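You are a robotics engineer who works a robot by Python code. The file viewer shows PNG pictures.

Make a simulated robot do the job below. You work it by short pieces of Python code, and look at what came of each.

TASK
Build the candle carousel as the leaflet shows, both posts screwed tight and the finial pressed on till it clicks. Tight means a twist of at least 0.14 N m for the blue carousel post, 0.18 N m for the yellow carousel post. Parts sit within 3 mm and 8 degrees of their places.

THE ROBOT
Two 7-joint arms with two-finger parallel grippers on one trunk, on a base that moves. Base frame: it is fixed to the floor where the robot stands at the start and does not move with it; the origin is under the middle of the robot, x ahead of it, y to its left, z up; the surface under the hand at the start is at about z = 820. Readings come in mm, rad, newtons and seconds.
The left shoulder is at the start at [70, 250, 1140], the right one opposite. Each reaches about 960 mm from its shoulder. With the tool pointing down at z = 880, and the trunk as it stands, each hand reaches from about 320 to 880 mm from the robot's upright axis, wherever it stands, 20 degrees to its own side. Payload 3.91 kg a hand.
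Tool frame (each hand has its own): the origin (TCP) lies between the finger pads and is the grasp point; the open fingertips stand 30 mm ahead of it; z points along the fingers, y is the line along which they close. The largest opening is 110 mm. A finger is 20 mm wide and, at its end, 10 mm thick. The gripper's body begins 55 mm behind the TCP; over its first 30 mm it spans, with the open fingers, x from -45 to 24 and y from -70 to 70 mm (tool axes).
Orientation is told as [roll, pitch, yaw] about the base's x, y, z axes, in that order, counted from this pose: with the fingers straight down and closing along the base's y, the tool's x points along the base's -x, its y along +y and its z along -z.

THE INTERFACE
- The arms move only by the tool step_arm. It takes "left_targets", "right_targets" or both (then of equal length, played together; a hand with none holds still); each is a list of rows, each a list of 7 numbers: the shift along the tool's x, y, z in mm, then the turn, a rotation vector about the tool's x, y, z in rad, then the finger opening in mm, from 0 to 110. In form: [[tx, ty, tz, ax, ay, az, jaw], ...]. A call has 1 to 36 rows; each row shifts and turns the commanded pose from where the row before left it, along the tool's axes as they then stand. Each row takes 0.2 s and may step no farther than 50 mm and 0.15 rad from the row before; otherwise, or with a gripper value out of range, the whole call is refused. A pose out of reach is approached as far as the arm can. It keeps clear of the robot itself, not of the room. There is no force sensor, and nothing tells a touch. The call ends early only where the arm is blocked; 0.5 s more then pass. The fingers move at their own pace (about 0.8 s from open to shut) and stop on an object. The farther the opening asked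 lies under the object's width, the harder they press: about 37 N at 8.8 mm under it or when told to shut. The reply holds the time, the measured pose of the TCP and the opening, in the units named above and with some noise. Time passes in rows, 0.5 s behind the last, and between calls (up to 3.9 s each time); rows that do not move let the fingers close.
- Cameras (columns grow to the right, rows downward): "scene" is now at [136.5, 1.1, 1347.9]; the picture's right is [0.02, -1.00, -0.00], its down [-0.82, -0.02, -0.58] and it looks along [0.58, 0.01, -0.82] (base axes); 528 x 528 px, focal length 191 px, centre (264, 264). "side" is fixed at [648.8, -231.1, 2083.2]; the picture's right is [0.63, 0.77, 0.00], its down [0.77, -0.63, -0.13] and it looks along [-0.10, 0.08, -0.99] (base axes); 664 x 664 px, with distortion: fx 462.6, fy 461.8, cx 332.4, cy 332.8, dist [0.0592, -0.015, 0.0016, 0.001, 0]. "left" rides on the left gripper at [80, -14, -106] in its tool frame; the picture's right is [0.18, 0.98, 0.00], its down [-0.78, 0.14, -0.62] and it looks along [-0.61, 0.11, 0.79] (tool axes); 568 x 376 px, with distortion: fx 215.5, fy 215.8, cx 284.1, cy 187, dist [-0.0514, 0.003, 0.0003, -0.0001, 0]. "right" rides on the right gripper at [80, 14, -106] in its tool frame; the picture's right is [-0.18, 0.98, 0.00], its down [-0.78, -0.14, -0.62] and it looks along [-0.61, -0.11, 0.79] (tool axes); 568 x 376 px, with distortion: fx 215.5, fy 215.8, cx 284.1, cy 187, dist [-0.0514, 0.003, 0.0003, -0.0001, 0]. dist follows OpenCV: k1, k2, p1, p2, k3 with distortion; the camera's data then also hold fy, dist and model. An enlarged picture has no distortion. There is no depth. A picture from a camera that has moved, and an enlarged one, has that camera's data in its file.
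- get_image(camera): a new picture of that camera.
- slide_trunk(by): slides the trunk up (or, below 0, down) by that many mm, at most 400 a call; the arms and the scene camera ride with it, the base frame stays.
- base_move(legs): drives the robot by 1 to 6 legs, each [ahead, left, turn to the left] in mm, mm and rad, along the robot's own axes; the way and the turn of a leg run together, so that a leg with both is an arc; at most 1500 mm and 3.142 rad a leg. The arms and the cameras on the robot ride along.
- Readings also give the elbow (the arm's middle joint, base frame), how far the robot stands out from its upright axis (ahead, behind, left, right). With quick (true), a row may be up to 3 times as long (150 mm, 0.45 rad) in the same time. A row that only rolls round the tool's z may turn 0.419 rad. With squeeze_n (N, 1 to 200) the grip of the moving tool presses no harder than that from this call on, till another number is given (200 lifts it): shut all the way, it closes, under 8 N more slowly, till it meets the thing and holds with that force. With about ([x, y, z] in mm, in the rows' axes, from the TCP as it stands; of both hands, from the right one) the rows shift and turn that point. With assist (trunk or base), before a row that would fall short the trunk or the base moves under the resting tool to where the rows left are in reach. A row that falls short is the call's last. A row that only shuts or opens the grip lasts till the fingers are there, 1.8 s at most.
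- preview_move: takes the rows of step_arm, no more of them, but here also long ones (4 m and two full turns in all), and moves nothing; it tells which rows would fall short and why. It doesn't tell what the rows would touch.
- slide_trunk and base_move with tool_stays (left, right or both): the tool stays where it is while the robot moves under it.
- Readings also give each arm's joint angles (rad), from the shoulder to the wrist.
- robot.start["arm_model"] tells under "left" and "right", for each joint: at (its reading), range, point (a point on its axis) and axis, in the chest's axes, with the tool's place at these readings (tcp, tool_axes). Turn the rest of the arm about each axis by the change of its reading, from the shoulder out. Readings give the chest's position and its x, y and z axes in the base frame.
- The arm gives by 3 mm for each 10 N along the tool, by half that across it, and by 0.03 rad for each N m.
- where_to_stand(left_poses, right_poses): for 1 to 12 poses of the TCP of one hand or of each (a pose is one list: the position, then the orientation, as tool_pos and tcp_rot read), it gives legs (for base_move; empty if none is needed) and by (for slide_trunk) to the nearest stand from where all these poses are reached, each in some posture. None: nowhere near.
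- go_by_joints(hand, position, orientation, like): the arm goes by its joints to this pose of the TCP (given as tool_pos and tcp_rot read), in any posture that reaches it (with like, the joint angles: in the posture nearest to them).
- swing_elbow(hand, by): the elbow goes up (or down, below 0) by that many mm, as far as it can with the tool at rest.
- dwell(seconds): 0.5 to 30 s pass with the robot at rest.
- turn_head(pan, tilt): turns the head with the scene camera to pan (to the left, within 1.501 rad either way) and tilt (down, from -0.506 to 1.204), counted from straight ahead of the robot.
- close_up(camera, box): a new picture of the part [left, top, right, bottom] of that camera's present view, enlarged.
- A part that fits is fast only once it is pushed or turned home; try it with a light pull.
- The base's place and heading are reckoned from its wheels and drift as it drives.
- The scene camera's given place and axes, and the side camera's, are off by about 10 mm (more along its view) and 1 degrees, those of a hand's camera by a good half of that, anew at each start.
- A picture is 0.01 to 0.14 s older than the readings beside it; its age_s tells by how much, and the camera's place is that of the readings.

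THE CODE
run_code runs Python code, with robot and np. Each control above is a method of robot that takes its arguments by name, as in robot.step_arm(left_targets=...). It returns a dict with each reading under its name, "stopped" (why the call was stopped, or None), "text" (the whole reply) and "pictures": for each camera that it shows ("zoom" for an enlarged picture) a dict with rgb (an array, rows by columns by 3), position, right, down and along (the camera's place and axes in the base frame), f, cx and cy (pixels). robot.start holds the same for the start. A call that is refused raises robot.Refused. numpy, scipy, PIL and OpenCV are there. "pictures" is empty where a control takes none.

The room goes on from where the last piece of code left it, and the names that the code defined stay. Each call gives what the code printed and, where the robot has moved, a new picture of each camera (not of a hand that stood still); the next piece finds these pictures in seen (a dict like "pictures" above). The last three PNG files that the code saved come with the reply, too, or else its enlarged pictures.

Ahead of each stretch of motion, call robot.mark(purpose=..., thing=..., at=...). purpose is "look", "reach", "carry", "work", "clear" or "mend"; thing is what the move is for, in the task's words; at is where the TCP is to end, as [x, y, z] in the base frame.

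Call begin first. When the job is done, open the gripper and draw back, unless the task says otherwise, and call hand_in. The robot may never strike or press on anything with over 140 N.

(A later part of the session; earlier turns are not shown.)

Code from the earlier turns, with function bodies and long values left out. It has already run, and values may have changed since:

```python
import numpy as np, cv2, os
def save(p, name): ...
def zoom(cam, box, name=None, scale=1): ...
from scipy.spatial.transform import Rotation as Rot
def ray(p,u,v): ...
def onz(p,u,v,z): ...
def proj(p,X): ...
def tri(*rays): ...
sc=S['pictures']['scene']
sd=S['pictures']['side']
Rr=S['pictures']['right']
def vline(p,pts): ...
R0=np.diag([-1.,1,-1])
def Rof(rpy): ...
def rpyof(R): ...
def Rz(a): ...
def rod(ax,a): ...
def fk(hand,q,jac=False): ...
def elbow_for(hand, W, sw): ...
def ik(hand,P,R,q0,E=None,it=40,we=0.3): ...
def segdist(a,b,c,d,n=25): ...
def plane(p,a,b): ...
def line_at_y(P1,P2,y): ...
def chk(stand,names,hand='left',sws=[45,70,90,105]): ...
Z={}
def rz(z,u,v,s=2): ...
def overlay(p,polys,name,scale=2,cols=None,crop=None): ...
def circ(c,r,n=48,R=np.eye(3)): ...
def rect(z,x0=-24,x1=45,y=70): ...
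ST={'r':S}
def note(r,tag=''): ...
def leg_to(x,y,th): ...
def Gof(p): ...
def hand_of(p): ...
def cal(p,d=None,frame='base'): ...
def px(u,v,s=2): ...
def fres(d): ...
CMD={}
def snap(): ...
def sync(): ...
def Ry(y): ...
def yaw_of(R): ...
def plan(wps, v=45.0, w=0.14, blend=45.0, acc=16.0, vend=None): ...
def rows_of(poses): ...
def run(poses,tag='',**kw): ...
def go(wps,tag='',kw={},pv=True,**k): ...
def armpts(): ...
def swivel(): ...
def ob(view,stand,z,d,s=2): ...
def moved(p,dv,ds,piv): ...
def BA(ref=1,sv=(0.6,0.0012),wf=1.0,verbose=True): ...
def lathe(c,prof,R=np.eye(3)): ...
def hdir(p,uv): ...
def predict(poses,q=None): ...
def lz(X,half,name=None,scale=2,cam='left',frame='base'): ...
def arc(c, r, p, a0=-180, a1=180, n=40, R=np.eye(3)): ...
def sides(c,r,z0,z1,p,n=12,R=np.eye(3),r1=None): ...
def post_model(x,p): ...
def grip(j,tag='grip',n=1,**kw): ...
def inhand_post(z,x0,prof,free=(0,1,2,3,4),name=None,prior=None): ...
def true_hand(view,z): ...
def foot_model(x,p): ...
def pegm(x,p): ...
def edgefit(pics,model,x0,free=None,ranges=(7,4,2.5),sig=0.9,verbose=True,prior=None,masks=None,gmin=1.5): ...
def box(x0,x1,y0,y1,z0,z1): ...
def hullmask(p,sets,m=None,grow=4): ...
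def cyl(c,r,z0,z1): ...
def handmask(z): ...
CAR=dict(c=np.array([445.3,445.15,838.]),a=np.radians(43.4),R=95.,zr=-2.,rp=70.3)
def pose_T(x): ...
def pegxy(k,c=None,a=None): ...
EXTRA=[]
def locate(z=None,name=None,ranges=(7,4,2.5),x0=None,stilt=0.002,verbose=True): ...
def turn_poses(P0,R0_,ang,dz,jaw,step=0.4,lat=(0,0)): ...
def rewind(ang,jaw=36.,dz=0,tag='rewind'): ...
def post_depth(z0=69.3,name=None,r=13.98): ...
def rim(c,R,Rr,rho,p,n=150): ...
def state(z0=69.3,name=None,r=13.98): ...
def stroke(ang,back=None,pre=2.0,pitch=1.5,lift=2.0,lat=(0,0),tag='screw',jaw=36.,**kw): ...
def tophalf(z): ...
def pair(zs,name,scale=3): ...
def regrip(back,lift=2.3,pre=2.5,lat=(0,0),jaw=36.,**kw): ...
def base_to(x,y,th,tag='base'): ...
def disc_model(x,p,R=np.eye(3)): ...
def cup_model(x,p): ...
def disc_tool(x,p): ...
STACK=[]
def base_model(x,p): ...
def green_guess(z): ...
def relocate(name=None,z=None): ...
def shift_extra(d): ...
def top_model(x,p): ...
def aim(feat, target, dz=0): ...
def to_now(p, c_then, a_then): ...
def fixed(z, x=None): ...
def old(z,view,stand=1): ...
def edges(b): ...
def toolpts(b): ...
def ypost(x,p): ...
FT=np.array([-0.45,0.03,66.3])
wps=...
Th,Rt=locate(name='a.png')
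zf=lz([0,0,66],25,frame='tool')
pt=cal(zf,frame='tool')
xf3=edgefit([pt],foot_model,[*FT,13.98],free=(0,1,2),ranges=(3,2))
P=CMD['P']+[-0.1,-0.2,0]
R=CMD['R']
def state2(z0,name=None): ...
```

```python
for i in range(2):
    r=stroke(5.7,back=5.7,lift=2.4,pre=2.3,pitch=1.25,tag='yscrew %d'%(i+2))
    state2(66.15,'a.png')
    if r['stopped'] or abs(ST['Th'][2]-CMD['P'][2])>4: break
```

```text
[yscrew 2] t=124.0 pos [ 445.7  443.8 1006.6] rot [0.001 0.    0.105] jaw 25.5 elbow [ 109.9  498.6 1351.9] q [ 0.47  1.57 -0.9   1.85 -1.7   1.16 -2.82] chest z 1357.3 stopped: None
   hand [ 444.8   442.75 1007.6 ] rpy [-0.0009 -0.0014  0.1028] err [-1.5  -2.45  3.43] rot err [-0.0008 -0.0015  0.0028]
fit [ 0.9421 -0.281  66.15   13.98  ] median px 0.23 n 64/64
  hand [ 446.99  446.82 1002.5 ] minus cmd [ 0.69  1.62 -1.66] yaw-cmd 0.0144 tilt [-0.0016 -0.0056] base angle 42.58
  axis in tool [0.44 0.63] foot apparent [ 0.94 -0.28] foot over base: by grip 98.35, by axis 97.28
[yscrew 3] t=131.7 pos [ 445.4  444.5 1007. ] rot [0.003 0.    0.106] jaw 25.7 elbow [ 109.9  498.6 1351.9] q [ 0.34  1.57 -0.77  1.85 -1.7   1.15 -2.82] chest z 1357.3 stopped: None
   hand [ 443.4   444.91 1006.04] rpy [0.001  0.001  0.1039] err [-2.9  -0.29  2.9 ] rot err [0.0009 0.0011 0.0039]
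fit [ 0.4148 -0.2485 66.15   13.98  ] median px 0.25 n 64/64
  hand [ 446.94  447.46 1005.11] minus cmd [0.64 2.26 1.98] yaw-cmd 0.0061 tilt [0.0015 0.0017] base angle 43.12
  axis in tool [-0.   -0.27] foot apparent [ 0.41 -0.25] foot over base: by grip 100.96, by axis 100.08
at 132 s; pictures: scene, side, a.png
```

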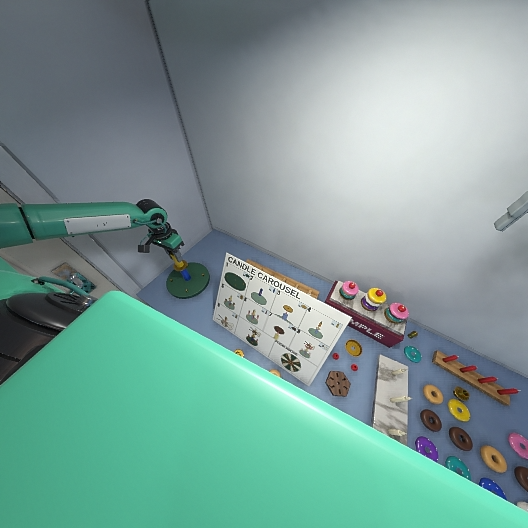

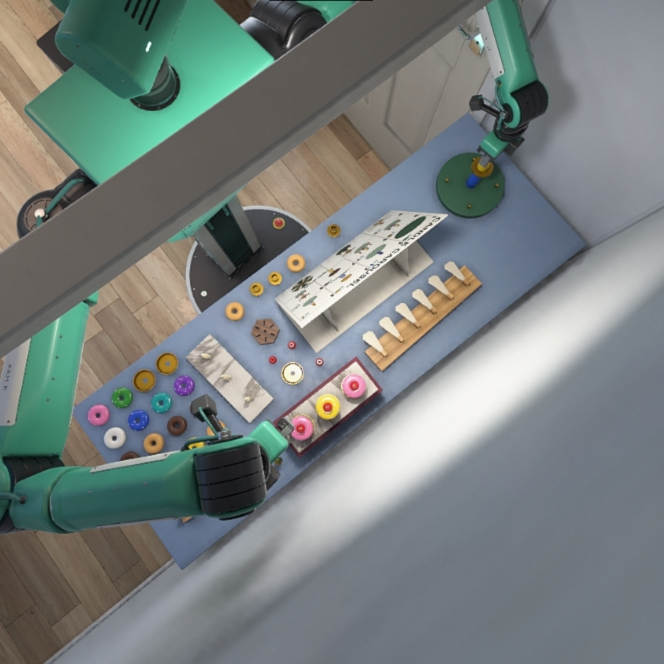

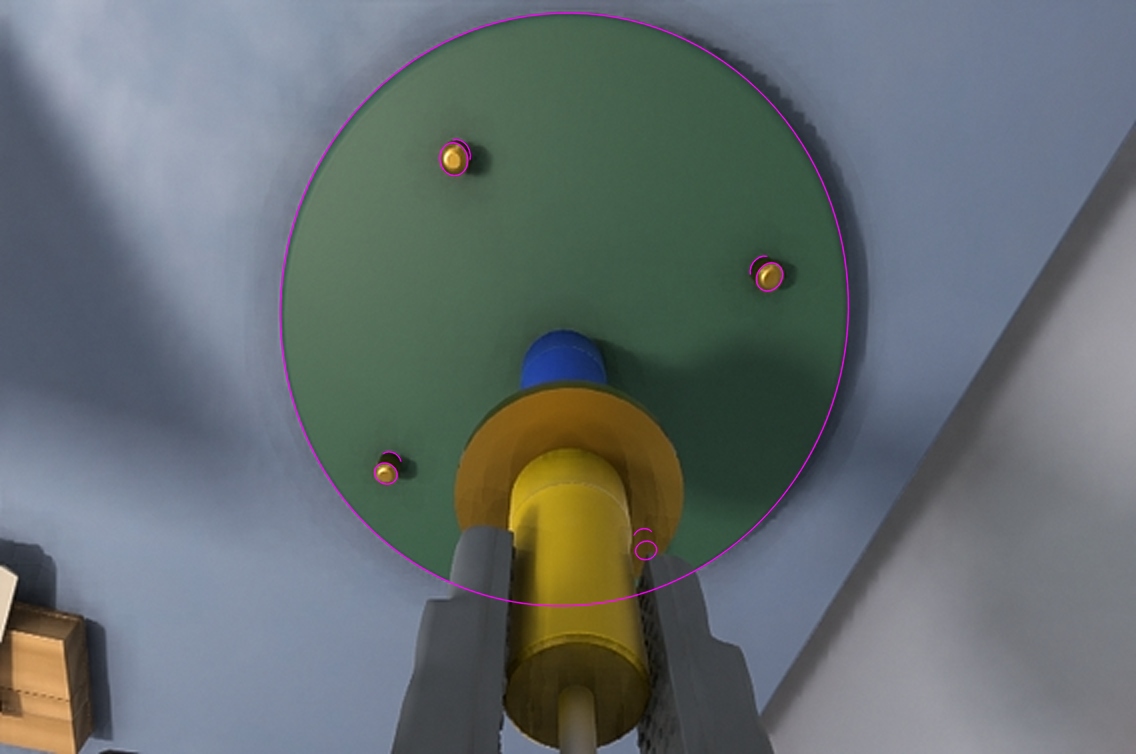

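```python
OFF={'v':np.array([0.4,2.2,0.])}
_locate0=locate
def locate(z=None,name=None,ranges=(7,4,2.5),x0=None,stilt=0.002,verbose=True,guess=True):
    if z is None: z=lz(np.r_[CAR['c'][:2],850],118)
    if x0 is None and guess:
        T,Rh=hand_of(z); Ta=CMD['P']+OFF['v']; Ta[2]=T[2]-1.0
        dy=Rot.from_matrix(Rh@CMD['R'].T).as_rotvec()[2]
        c=T+(CAR['c']-Ta); x0=[*c,0,0,CAR['a'],CAR['R'],CAR['zr']]
    out=_locate0(z,name,ranges,x0,stilt,verbose)
    OFF['v']=np.r_[(ST['Th']-CMD['P'])[:2],0]
    return out
def ytop(): return lz([0,0,-12],14,frame='tool')
for i in range(2):
    r=stroke(5.7,back=5.7,lift=2.6,pre=2.3,pitch=1.15,tag='yscrew %d'%(i+4))
    state2(66.15,'a.png')
    if r['stopped'] or abs(ST['Th'][2]-CMD['P'][2])>4: break
zf=lz([0,0,66],25,'b.png',frame='tool')
```

```text
[yscrew 4] t=139.6 pos [ 445.4  444.7 1005.6] rot [0.001 0.004 0.101] jaw 26.1 elbow [ 109.   497.9 1348.8] q [ 0.26  1.57 -0.69  1.85 -1.7   1.16 -2.82] chest z 1357.2 stopped: None
   hand [ 444.25  443.78 1005.69] rpy [-0.0009  0.0038  0.0986] err [-2.05 -1.42  3.3 ] rot err [-0.0013  0.0036 -0.0014]
fit [ 0.2738 -0.2347 66.15   13.98  ] median px 0.25 n 64/64
  hand [ 447.09  447.7  1004.16] minus cmd [0.79 2.5  1.77] yaw-cmd -0.0002 tilt [-0.0007  0.004 ] base angle 43.18
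  axis in tool [ 0.01 -0.36] foot apparent [ 0.27 -0.23] foot over base: by grip 100.01, by axis 99.45
[yscrew 5] t=147.5 pos [ 445.7  443.2 1002.8] rot [-0.002  0.004  0.104] jaw 26.1 elbow [ 110.8  498.4 1347.1] q [ 0.21  1.57 -0.65  1.85 -1.7   1.15 -2.82] chest z 1357.2 stopped: None
   hand [ 442.85  443.87 1001.7 ] rpy [-0.0009  0.0036  0.1038] err [-3.45 -1.33  0.05] rot err [-0.0013  0.0035  0.0038]
fit [-1.5733  0.1147 66.15   13.98  ] median px 0.53 n 64/64
  hand [ 446.25  447.43 1000.98] minus cmd [-0.05  2.23 -0.67] yaw-cmd 0.0050 tilt [-0.0016  0.0048] base angle 43.17
  axis in tool [-0.92 -0.13] foot apparent [-1.57  0.11] foot over base: by grip 96.83, by axis 98.18
at 148 s; pictures: scene, left, side, a.png, b.png
```

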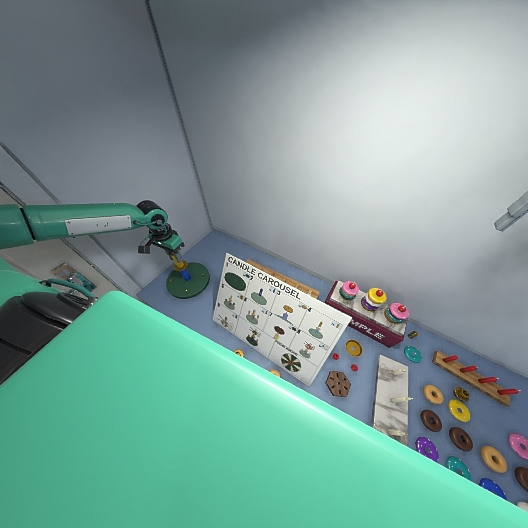

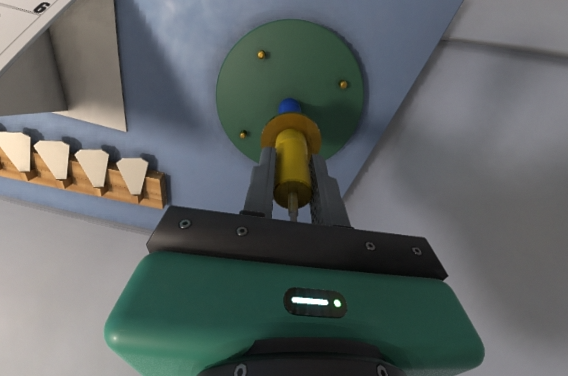

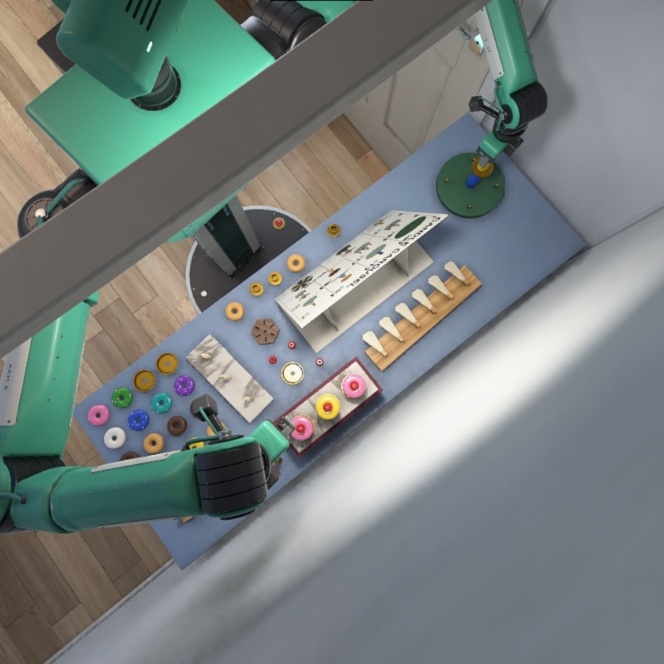

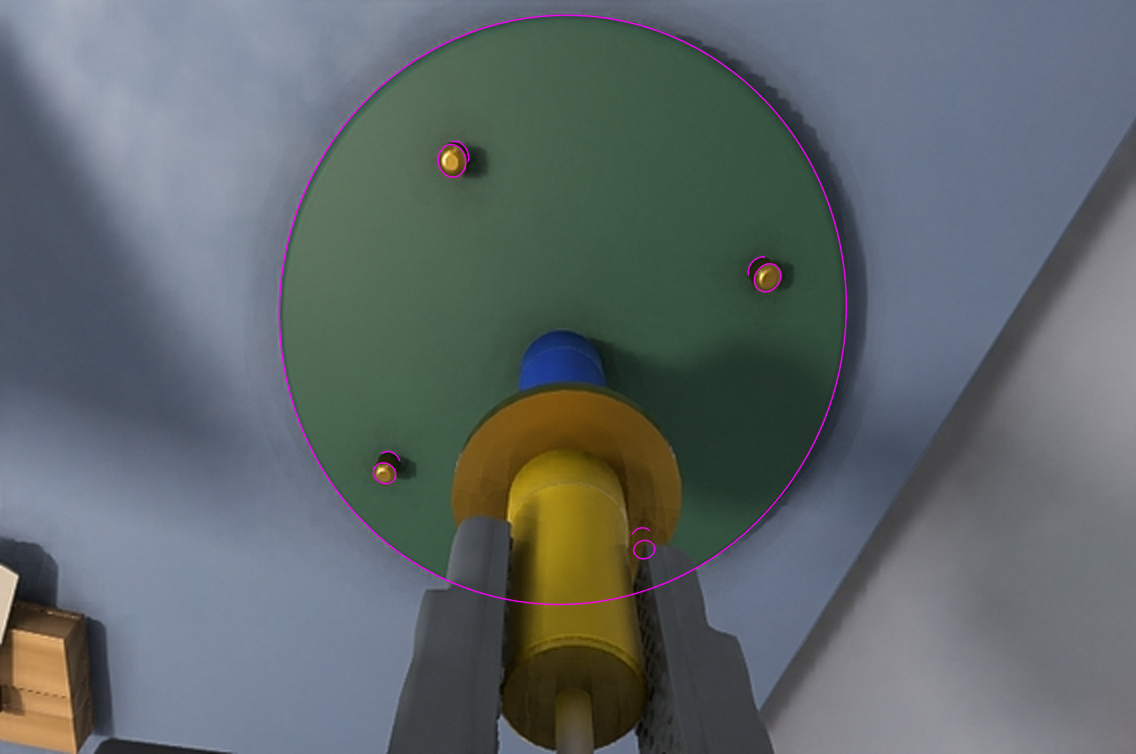

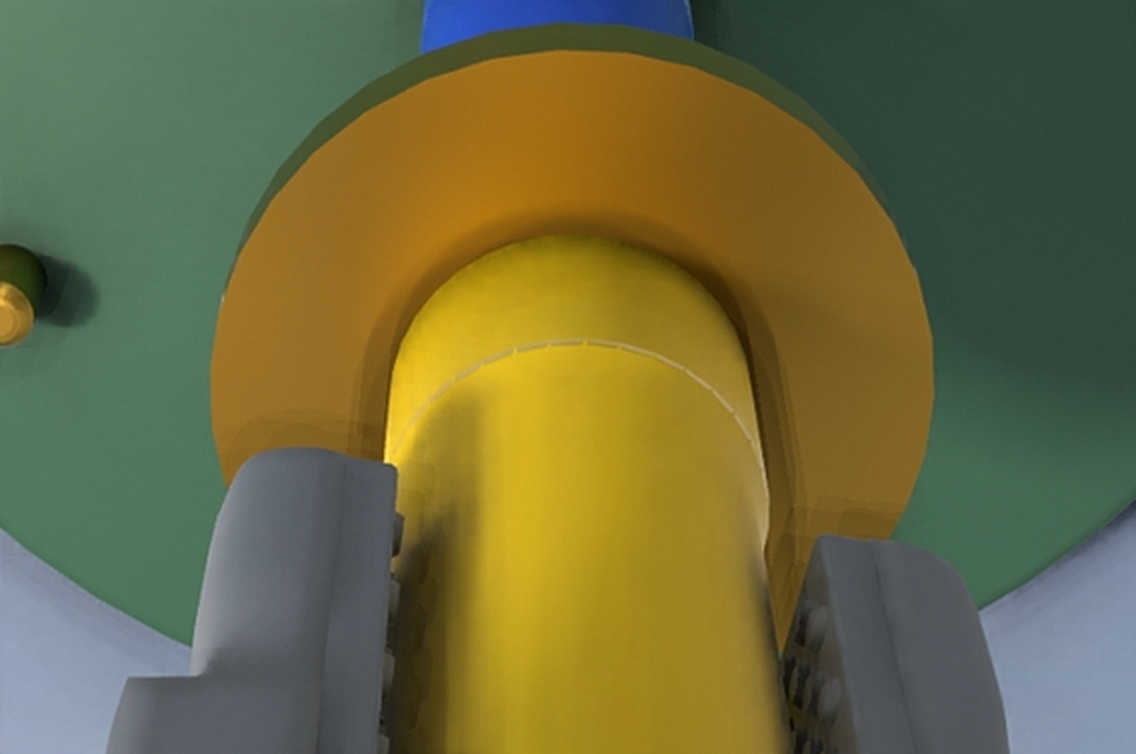

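```python
r=regrip(1.3,lift=1.5,pre=3.0,squeeze_n=30)
state2(65); za=ytop()
r=run(turn_poses(CMD['P'],CMD['R'],0.61,0,0.,step=0.125),'tighten yellow')
state2(65); zb=ytop(); y_load=Rot.from_matrix(ST['Rt']@CMD['R'].T).as_rotvec()[2]
pair([za,zb],'a.png')
```

```text
[regrip] t=150.2 pos [ 445.8  444.  1003.3] rot [0.002 0.002 1.402] jaw 25.9 elbow [ 109.3  496.2 1345.8] q [ 0.21  1.56 -0.64  1.85 -1.7   1.16 -1.52] chest z 1357.4 stopped: None
   hand [ 445.23  445.55 1002.4 ] rpy [0.0006 0.0026 1.3994] err [-1.07  0.35  2.25] rot err [-0.0025  0.0011 -0.0006]
fit [ 0.4049 -0.2166 65.     13.98  ] median px 0.24 n 64/64
  hand [ 446.42  447.53 1001.75] minus cmd [0.12 2.33 1.61] yaw-cmd 0.0008 tilt [-0.0018  0.0023] base angle 43.16
  axis in tool [ 0.03 -0.6 ] foot apparent [ 0.4  -0.22] foot over base: by grip 98.75, by axis 97.96
[tighten yellow] t=151.6 pos [ 445.6  444.6 1001.7] rot [-0.001  0.004  0.799] jaw 25.9 elbow [ 109.3  496.2 1345.8] q [ 0.2   1.56 -0.64  1.85 -1.7   1.15 -2.13] chest z 1357.2 stopped: None
   hand [ 444.57  444.11 1002.01] rpy [-0.0012  0.006   0.7981] err [-1.73 -1.09  1.86] rot err [-0.0051  0.0033  0.0081]
fit [-0.1705 -0.0251 65.     13.98  ] median px 0.25 n 64/64
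  hand [ 447.01  447.69 1000.64] minus cmd [0.71 2.49 0.5 ] yaw-cmd 0.0112 tilt [-0.0039  0.0029] base angle 43.07
  axis in tool [ 0.09 -0.13] foot apparent [-0.17 -0.03] foot over base: by grip 97.64, by axis 98.18
at 152 s; pictures: scene, left, side, a.png
```

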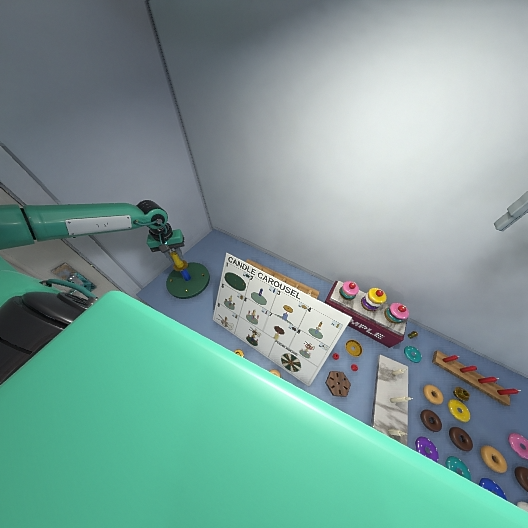

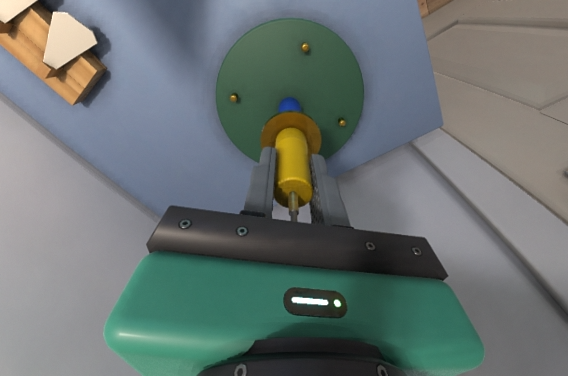

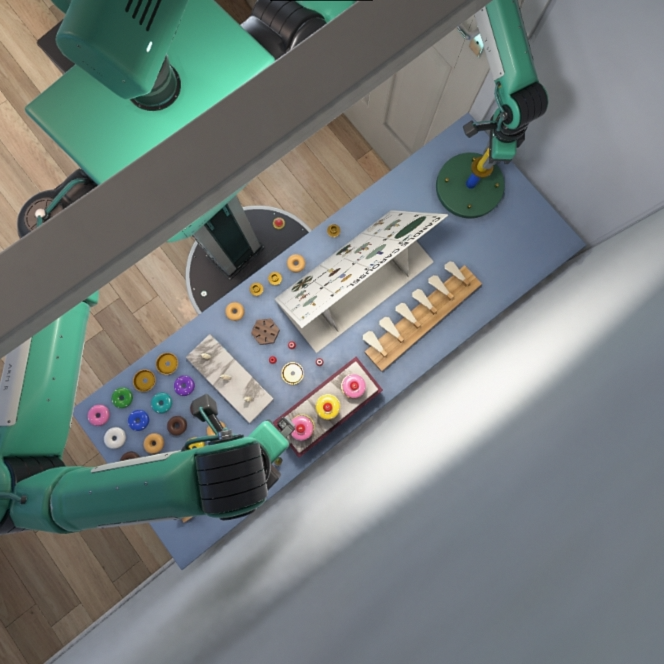

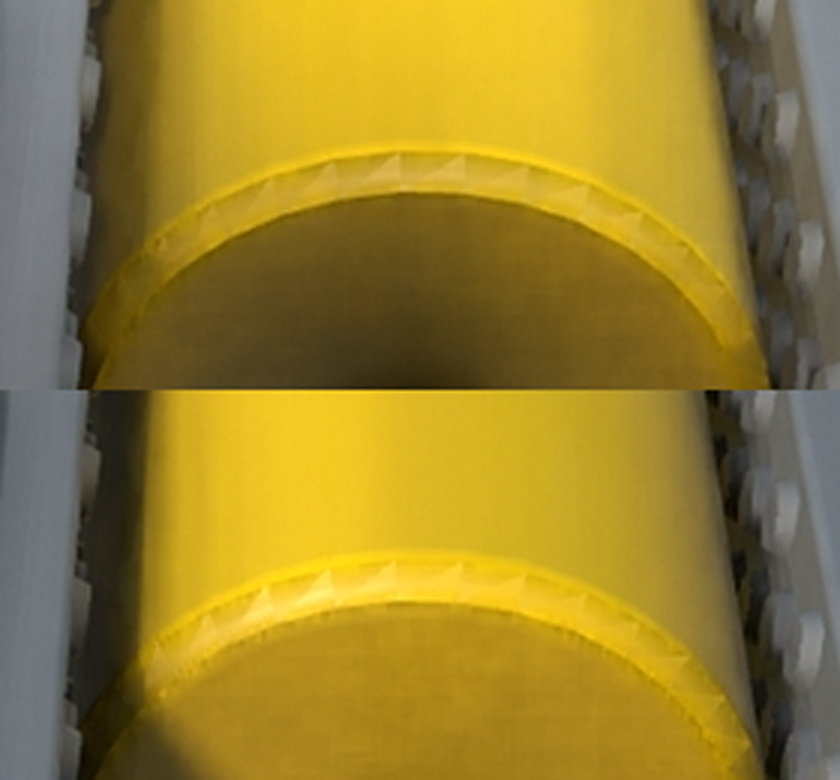

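```python
robot.mark(purpose="clear", thing="yellow carousel post", at=[440,430,1095])
r=grip(40,'release',squeeze_n=200)
state2(64); y_free=Rot.from_matrix(ST['Rt']@CMD['R'].T).as_rotvec()[2]
print('spring-back %.4f rad -> %.2f N m'%(y_load-y_free,(y_load-y_free)/0.03))
Z['yp']=lz([0,0,15],50,'a.png',frame='tool'); Z['yp_fixed']=fixed(Z['yp'])
zz=lz(np.r_[CAR['c'][:2],940],35,'b.png',cam='scene')
```

```text
[release] t=152.1 pos [ 445.2  444.  1000.8] rot [0.001 0.006 0.791] jaw 39.7 elbow [ 109.3  496.2 1345.8] q [ 0.2   1.56 -0.64  1.85 -1.7   1.15 -2.14] chest z 1356.6 stopped: None
   hand [ 443.84  443.33 1000.49] rpy [-0.0013  0.0061  0.788 ] err [-2.46 -1.87  0.35] rot err [-0.0053  0.0034 -0.002 ]
fit [-0.9999 -0.3195 64.     13.98  ] median px 0.24 n 64/64
  hand [446.24 447.47 999.08] minus cmd [-0.06  2.27 -1.07] yaw-cmd 0.0006 tilt [-0.0047  0.003 ] base angle 43.10
  axis in tool [-0.66 -0.49] foot apparent [-1.   -0.32] foot over base: by grip 97.08, by axis 97.77
spring-back 0.0107 rad -> 0.36 N m
at 152 s; pictures: scene, left, side, a.png, b.png
```

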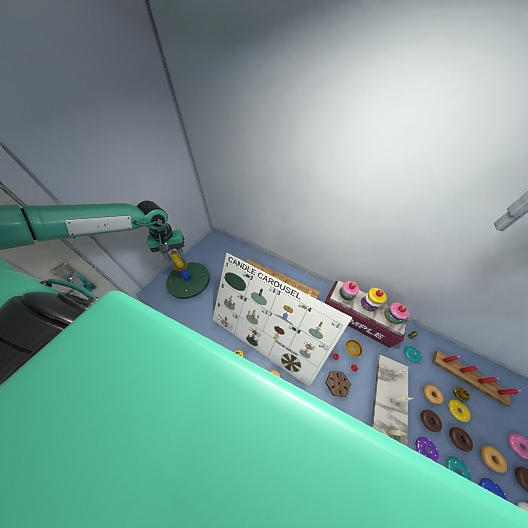

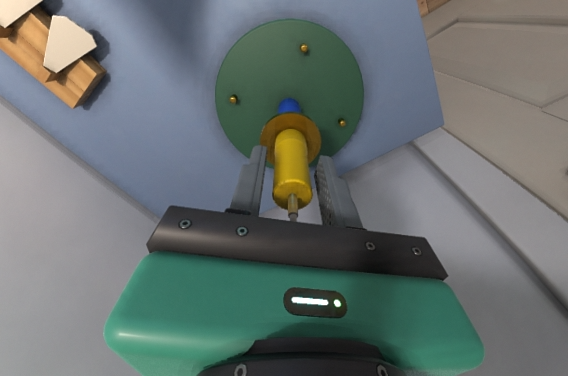

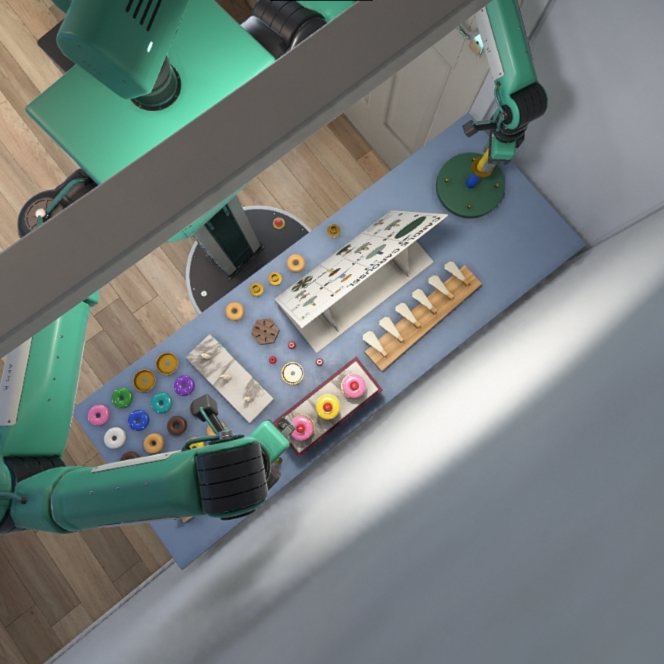

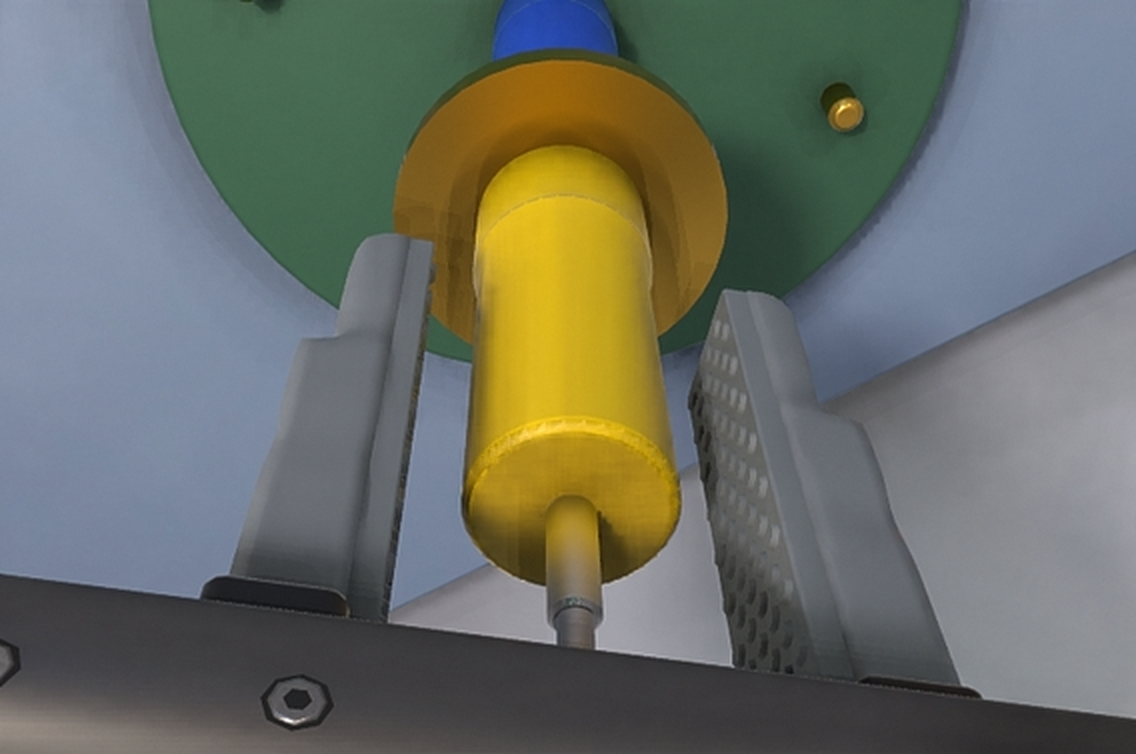

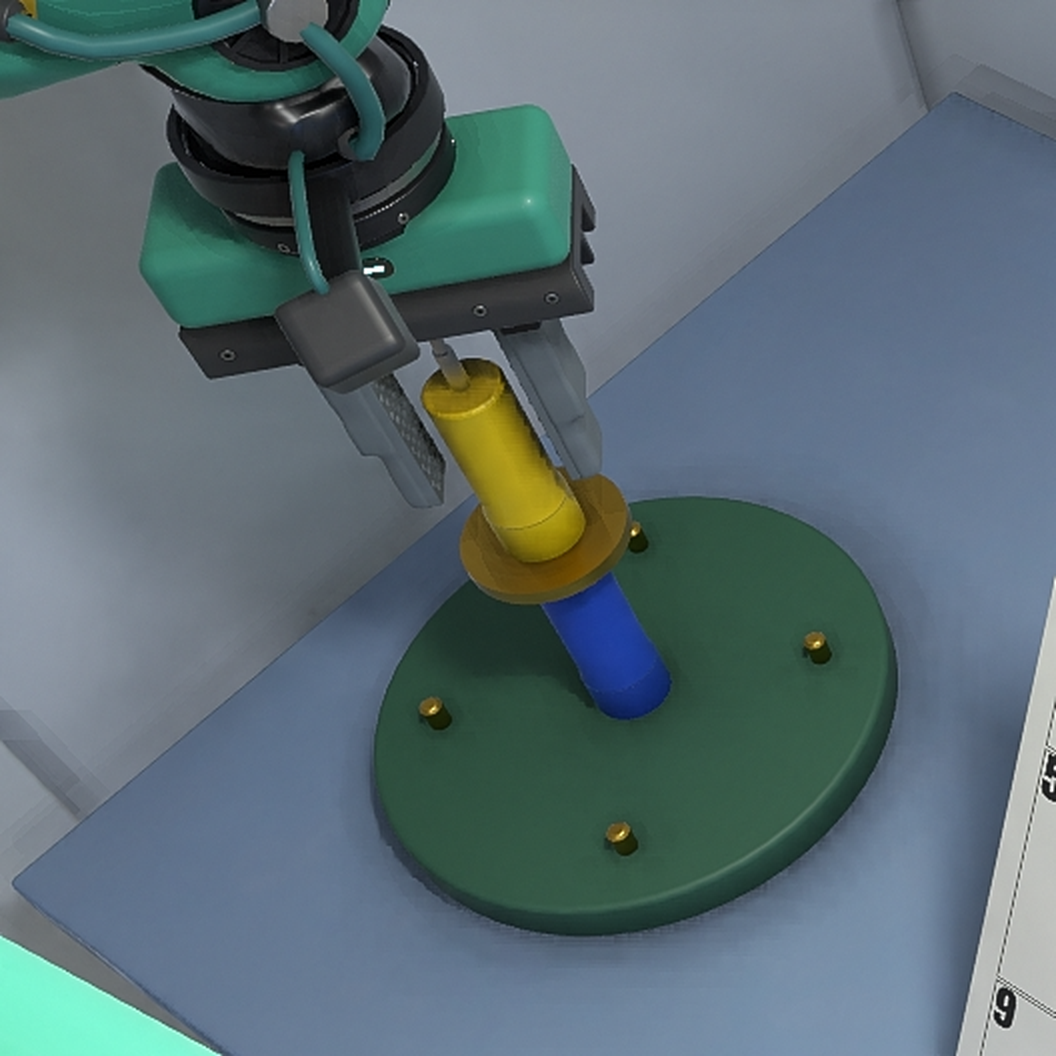

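```python
pa,pb=cal(Z['f2_cand']),cal(Z['f6_cand'])
for a,b in [((504,274),(168,368)),((498,513),(298,594)),((495,690),(373,723))]: print('wick',tri(ray(pa,*px(*a)),ray(pb,*px(*b))))
print('rack corner',tri(ray(pa,*px(494,48)),ray(pb,*px(299,54))),tri(ray(pa,*px(703,114)),ray(pb,*px(555,128))))
HELD=[]
def stack_extra():
    c=CAR['c']; return [cyl(c,14,838,930),cyl(c,28.5,928,937),cyl(c,14,936,1013),cyl(c,3,1012,1041)]
EXTRA[:]=stack_extra()
robot.mark(purpose="reach", thing="candle cup", at=[574,-604,870])
wps=[([446,445,1095],None,40),([500,390,1190],0.55,38),([625,20,1185],-0.09,36)]
predict(plan(wps))
r=go(wps,'to cup 4')
r=base_to(60,-350,np.radians(-30))
wps=[([580,-590,1060],-0.6,None),([573,-603,945],-0.6,34)]
predict(plan(wps))
```

```text
wick (array([ 640.44, -707.1 ,  899.82]), [0.5277005055786476, 0.5277005055787345])
wick (array([ 646.09, -657.05,  899.23]), [0.42393305170939644, 0.4239330517091879])
wick (array([ 651.22, -607.22,  898.92]), [0.33719105967139323, 0.3371910596715775])
rack corner (array([ 660.23, -733.99,  837.57]), [0.6140769799928537, 0.6140769799928311]) (array([ 615.71, -729.45,  838.01]), [0.5271221605281516, 0.527122160527952])
predict: end q [ 1.16  0.5  -0.99  1.82 -1.85  2.   -2.17] err 0.0 elbow [ 443.14  305.79 1224.86] leaflet clearance end 165 min 165 q7 range -2.24 -2.12
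[to cup 4] t=155.9 pos [ 624.8   19.7 1186.2] rot [-0.003  0.008 -0.091] jaw 37.0 elbow [ 444.4  338.2 1304.4] q [ 1.42  0.6  -1.31  1.84 -1.64  1.77 -2.11] chest z 1354.0 stopped: None
   hand [ 623.38   19.37 1187.63] rpy [-0.0042  0.0077 -0.0901] err [-1.62 -0.63  2.63] rot err [-0.0035  0.008  -0.0001]
[base] t=158.6 pos [ 613.3 -509.5 1187.1] rot [-0.004  0.007 -0.679] jaw 37.0 elbow [ 637.5 -144.8 1310. ] q [ 1.42  0.6  -1.31  1.84 -1.64  1.77 -2.11] chest z 1354.7 stopped: None
   robot [63.4, -353.8, -0.497]
   cmd carried [ 615.2 -505.4 1185. ] -0.6770 measured [ 610.65 -508.97 1186.78] [-0.003   0.0073 -0.6814]
predict: end q [ 1.13  0.33 -1.53  1.51 -1.98  1.44 -2.04] err 0.0 elbow [ 600.95 -237.72 1190.87] leaflet clearance end 134 min 134 q7 range -2.11 -2.01
at 159 s; pictures: scene, right, left, side
```

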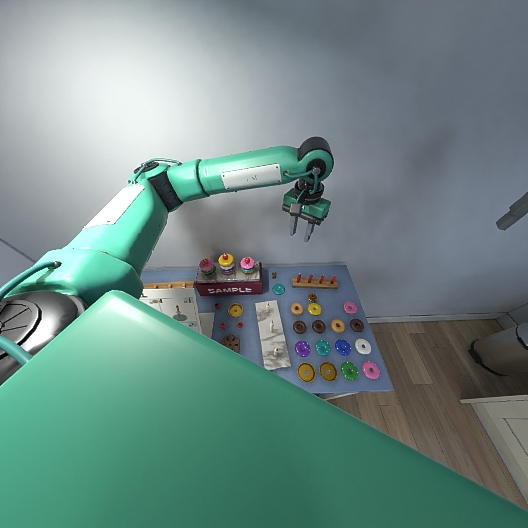

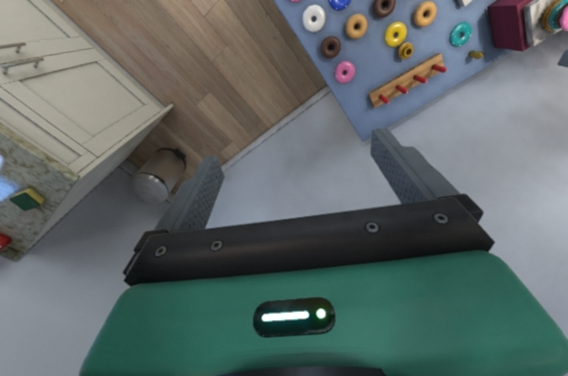

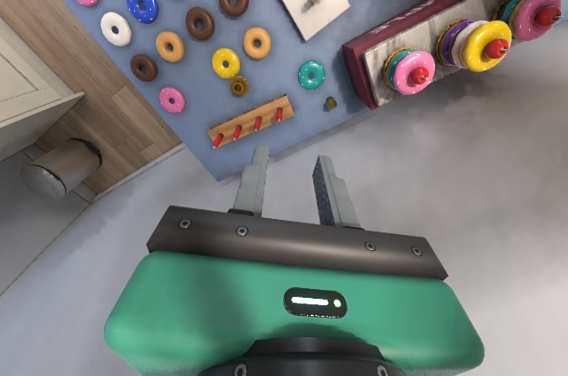

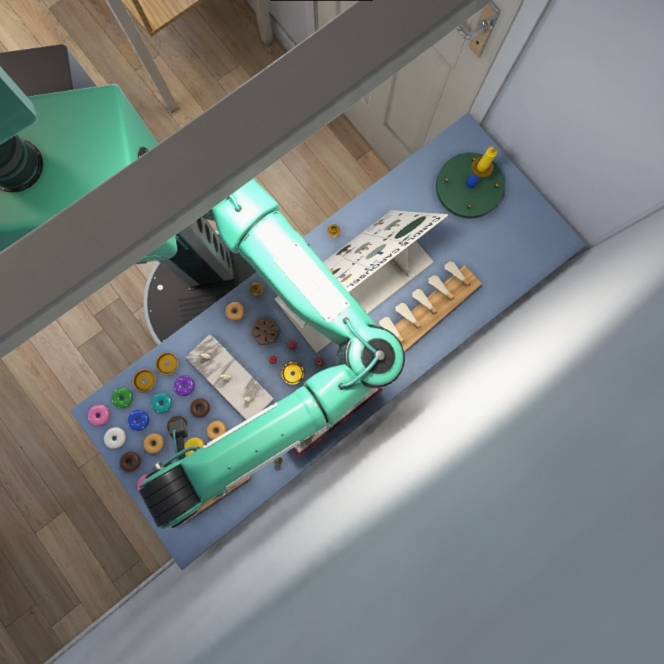

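```python
pl=cal(ST['p'])
print('sample tips',tri(ray(sc,357,178),ray(sd,328,406.5),ray(Rr,317,199)),tri(ray(sc,384,185),ray(sd,300.5,428),ray(Rr,261,196)))
Z['g1_fin']=lz([690,-450,840],45,'b.png')
print('cup',onz(pl,239,88.5,852))
predict(plan(wps+[([573,-603,870],None,None)]))
r=go(wps,'hover cup 4')
Z['c4']=lz([573,-603,840],32,'a.png')
```

```text
sample tips (array([ 661.91, -256.42, 1036.56]), [3.1311413253840277, 1.7419459304236342, 4.159475085955034]) (array([ 657.62, -336.36, 1019.15]), [5.500890886453654, 4.2204667613795, 4.926468865405204])
cup [ 575.07 -601.54  852.  ]
predict: end q [ 1.04  0.29 -1.58  1.38 -2.05  1.33 -2.09] err 0.0 elbow [ 582.54 -245.85 1158.4 ] leaflet clearance end 105 min 105 q7 range -2.1 -2.01
[hover cup 4] t=161.6 pos [ 573.8 -601.1  949.4] rot [ 0.004  0.006 -0.594] jaw 33.8 elbow [ 602.6 -234.  1195.8] q [ 1.14  0.34 -1.54  1.53 -1.97  1.45 -2.03] chest z 1355.3 stopped: None
   hand [ 572.54 -602.32  948.38] rpy [ 0.0023  0.0069 -0.5948] err [-0.46  0.68  3.38] rot err [0.0058 0.0044 0.0052]
at 162 s; pictures: scene, left, side, b.png, a.png
```

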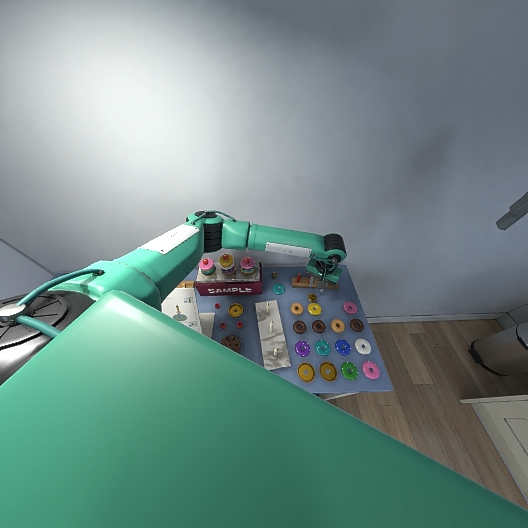

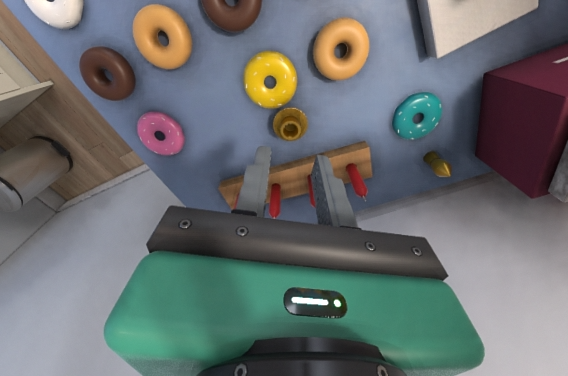

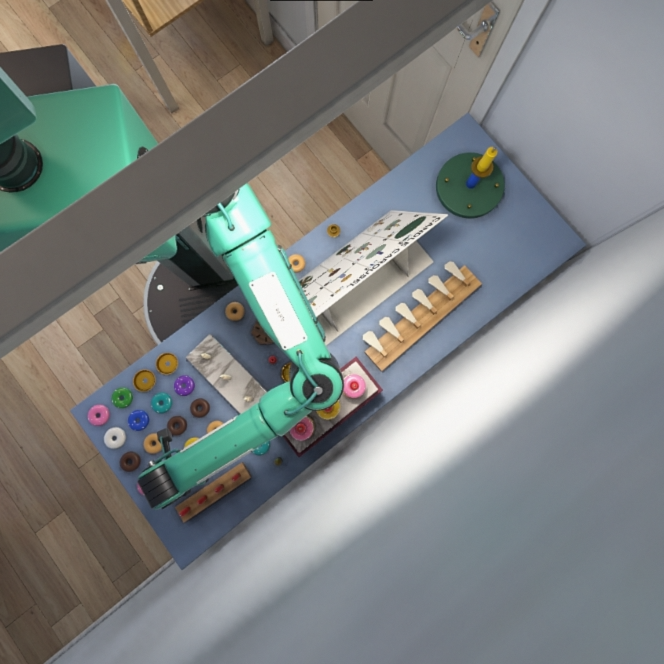

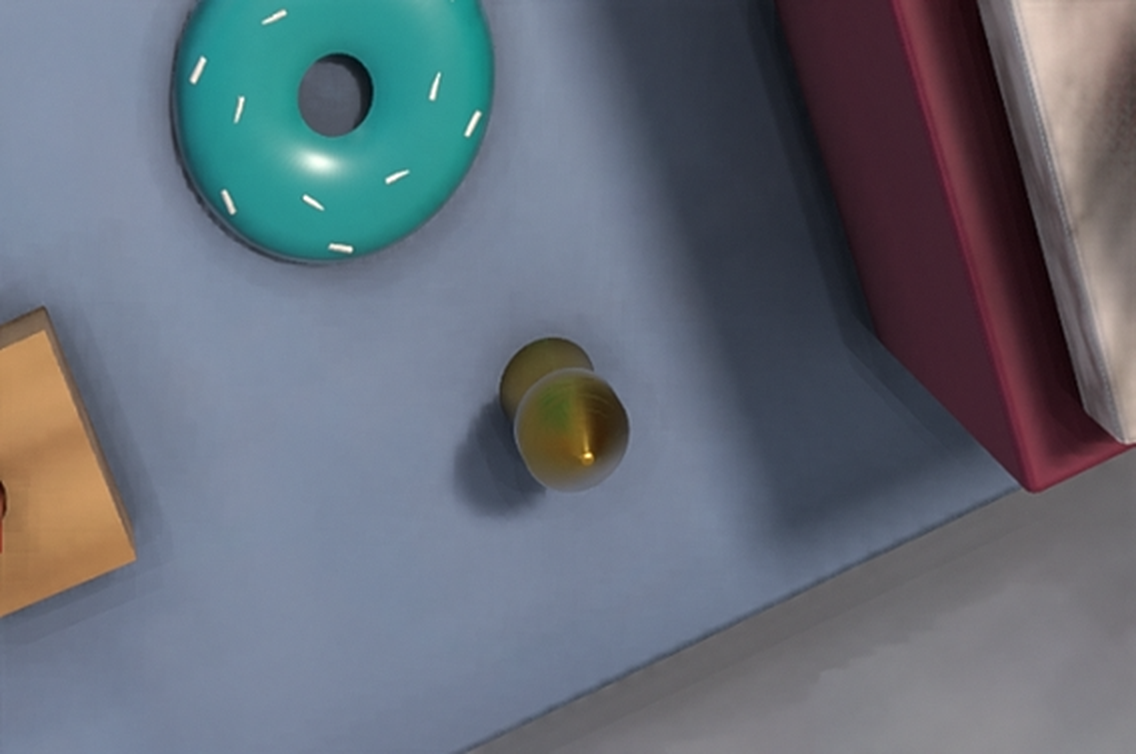

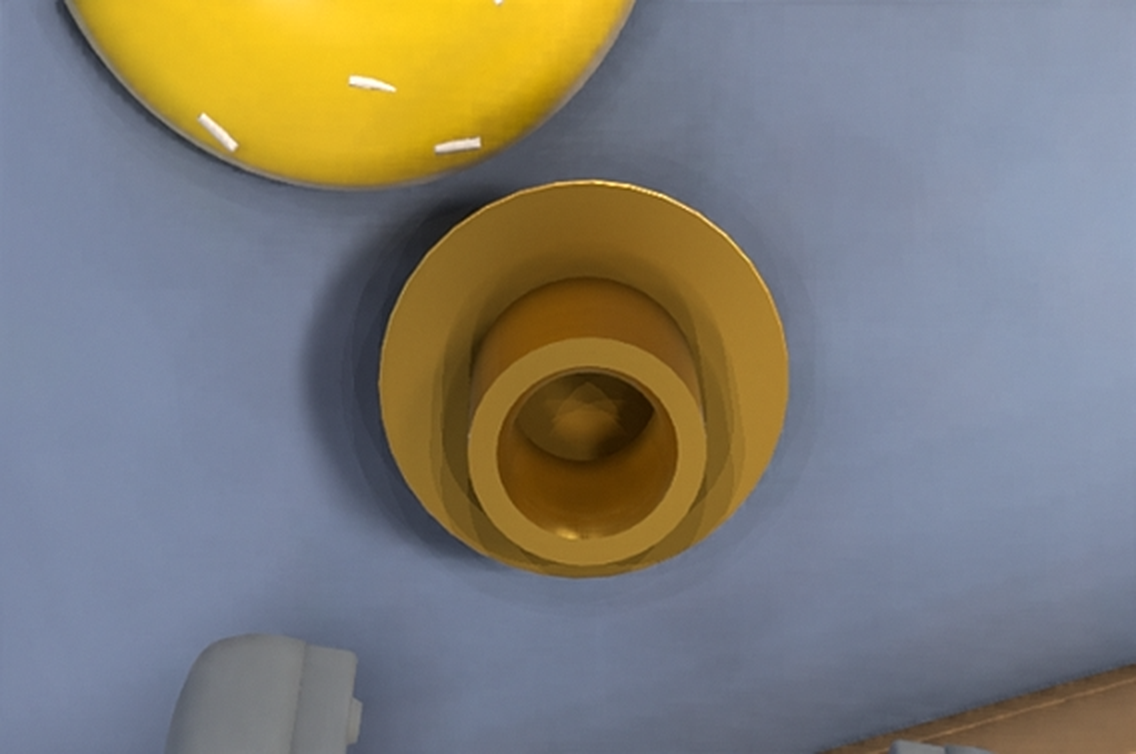

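```python
pc=cal(Z['c4']); c=onz(pc,*px(588,453),853)
def cupm(x,p,R=np.eye(3)):
    c=np.array(x[:3]); e=R[:,2]
    return [circ(c,x[3],40,R),circ(c,x[4],40,R),arc(c-e*x[5],x[6],p,-125,125,50,R),arc(c-e*x[7],x[4],p,-60,60,16,R)]
xc=edgefit([pc],cupm,[c[0],c[1],853,7.91,10.55,15.2,18.8,15.2],free=(0,1,3,4,5,6,7),ranges=(8,4,2))
xc2=edgefit([pc],cupm,[c[0],c[1],853,7.91,10.55,15.2,18.8,15.2],free=(0,1,2,5,7),ranges=(8,4,2))
for dpt in (14,16,18): print(dpt,(proj(pc,arc(xc[:3]-[0,0,dpt],7,pc,180,180,1))[0]+.5)*2-.5)
overlay(pc,cupm(xc,pc),'a.png'); print('cup top minus hand',xc[:3]-ST['P'],xc2[:3]-ST['P'])
Z['g2_fin']=lz([690,-450,840],30,'b.png')
```

```text
fit [ 574.0302 -602.3452  853.        7.9966   10.5218   15.2086   19.0289   15.0744] median px 0.02 n 148/148
fit [ 573.1992 -602.0396  855.0337    7.91     10.55     15.0981   18.8      14.43  ] median px 0.25 n 148/148
14 [587.13 464.82]
16 [586.7  456.25]
18 [586.28 447.8 ]
cup top minus hand [  1.49  -0.03 -95.38] [  0.66   0.28 -93.35]
at 162 s; pictures: a.png, b.png
```

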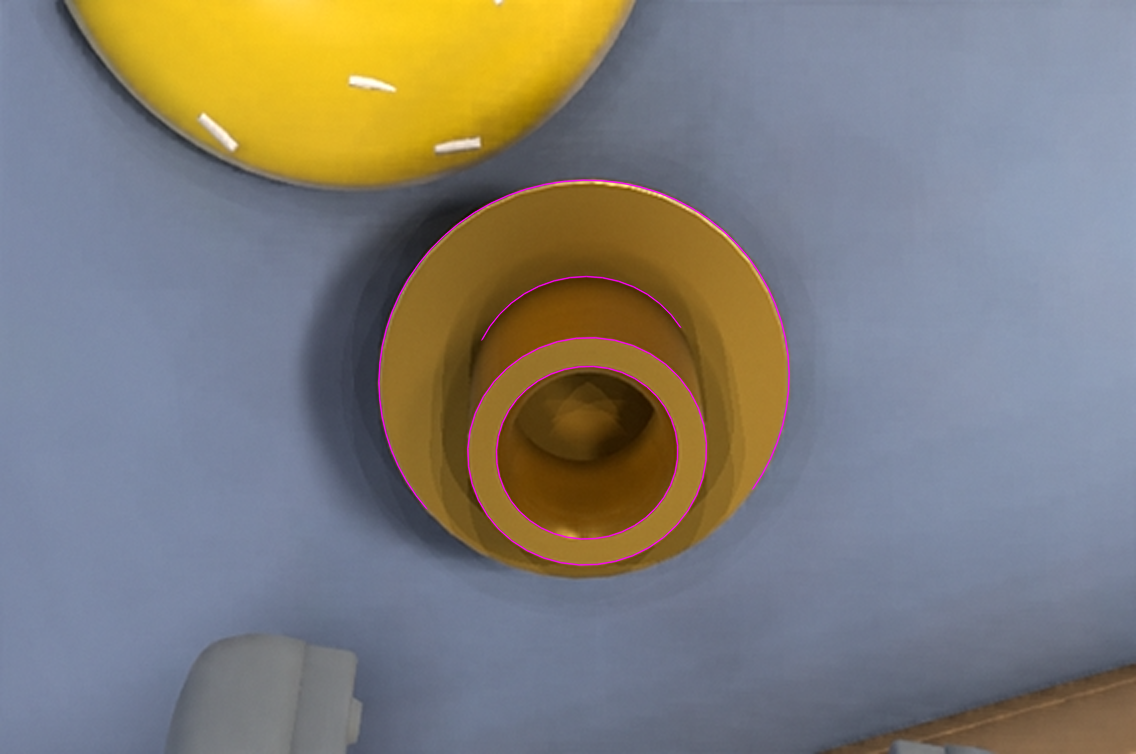

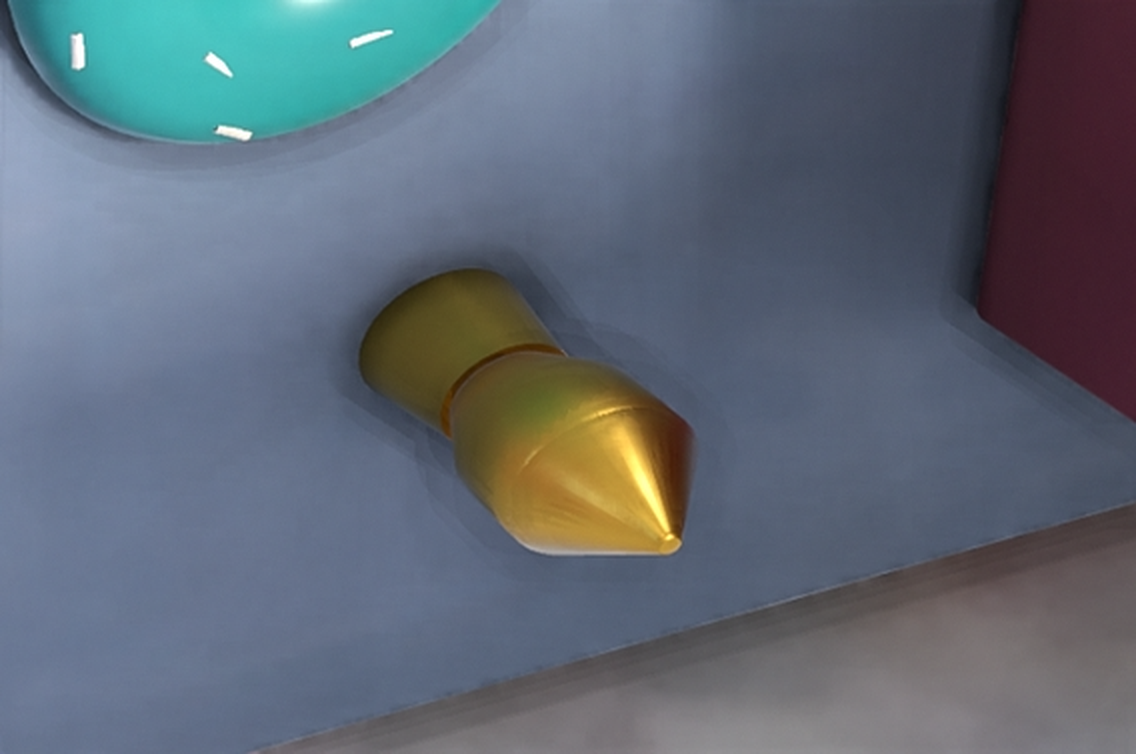

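```python
CUP=[8.0,10.52,15.15,19.02,15.05]
def fingmask(pt,w=None):
    w=ST['r']['left_grip_width']/2 if w is None else w
    return hullmask(pt,[box(-10,10,w,w+11,-60,30),box(-10,10,-w-11,-w,-60,30),box(-10,10,w,w+17,-60,3),box(-10,10,-w-17,-w,-60,3),box(-25,24,-72,72,-85,-55)],grow=2)
def cup_tool(x,p):
    R=Rot.from_rotvec([x[3],x[4],0]).as_matrix()@R0; return cupm([*x[:3],*CUP],p,R)
def cup_inhand(x0=(0,0,16.5,0,0),name=None,free=(0,1,2),ranges=(14,7,3,2)):
    z=lz([0,0,25],26,frame='tool'); pt=cal(z,frame='tool')
    x=edgefit([pt],cup_tool,x0,free=free,ranges=ranges,masks=[fingmask(pt)],gmin=1.0)
    if name: overlay(pt,cup_tool(x,pt),name)
    return x
def pick_cup(top):
    global HELD
    P=CMD['P']+(top-ST['P'])+[0,0,16.5]
    go([(np.r_[P[:2],P[2]+35],None,33),(P,None,32)],'at cup',v=30,acc=12,vend=3)
    x=cup_inhand(name='a.png')
    if abs(x[0])<2.5 and abs(x[1])<2.5 and 14.5<x[2]<19.5:
        grip(0,'grip cup',squeeze_n=25); HELD=[cyl([0,0],10.5,16,50),cyl([0,0],19,31,34)]
        x=cup_inhand(x,name='a.png',ranges=(8,4,2)); return x
    print('NOT GRIPPED')
xcup=pick_cup(xc[:3])
```

```text
[at cup] t=163.0 pos [ 575.2 -600.8  869.8] rot [ 0.     0.008 -0.601] jaw 31.7 elbow [ 577.9 -241.6 1166.3] q [ 1.05  0.29 -1.59  1.38 -2.03  1.32 -2.09] chest z 1355.1 stopped: None
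   hand [ 573.29 -601.93  868.53] rpy [-0.0006  0.0084 -0.6022] err [-1.21  1.1   2.41] rot err [ 0.0043  0.0072 -0.0022]
fit [-0.8445 -1.1921 15.6266  0.      0.    ] median px 0.22 n 119/148
[grip cup] t=164.0 pos [ 575.5 -601.1  869.4] rot [ 0.001  0.003 -0.599] jaw 20.2 elbow [ 577.9 -241.6 1166.3] q [ 1.05  0.29 -1.59  1.39 -2.04  1.32 -2.09] chest z 1355.0 stopped: None
   hand [ 574.31 -601.62  869.75] rpy [ 0.0012  0.0046 -0.6025] err [-0.18  1.41  3.63] rot err [ 0.0036  0.0031 -0.0025]
fit [-0.4556 -0.113  15.6946  0.      0.    ] median px 0.19 n 93/148
at 164 s; pictures: scene, left, side, a.png
```

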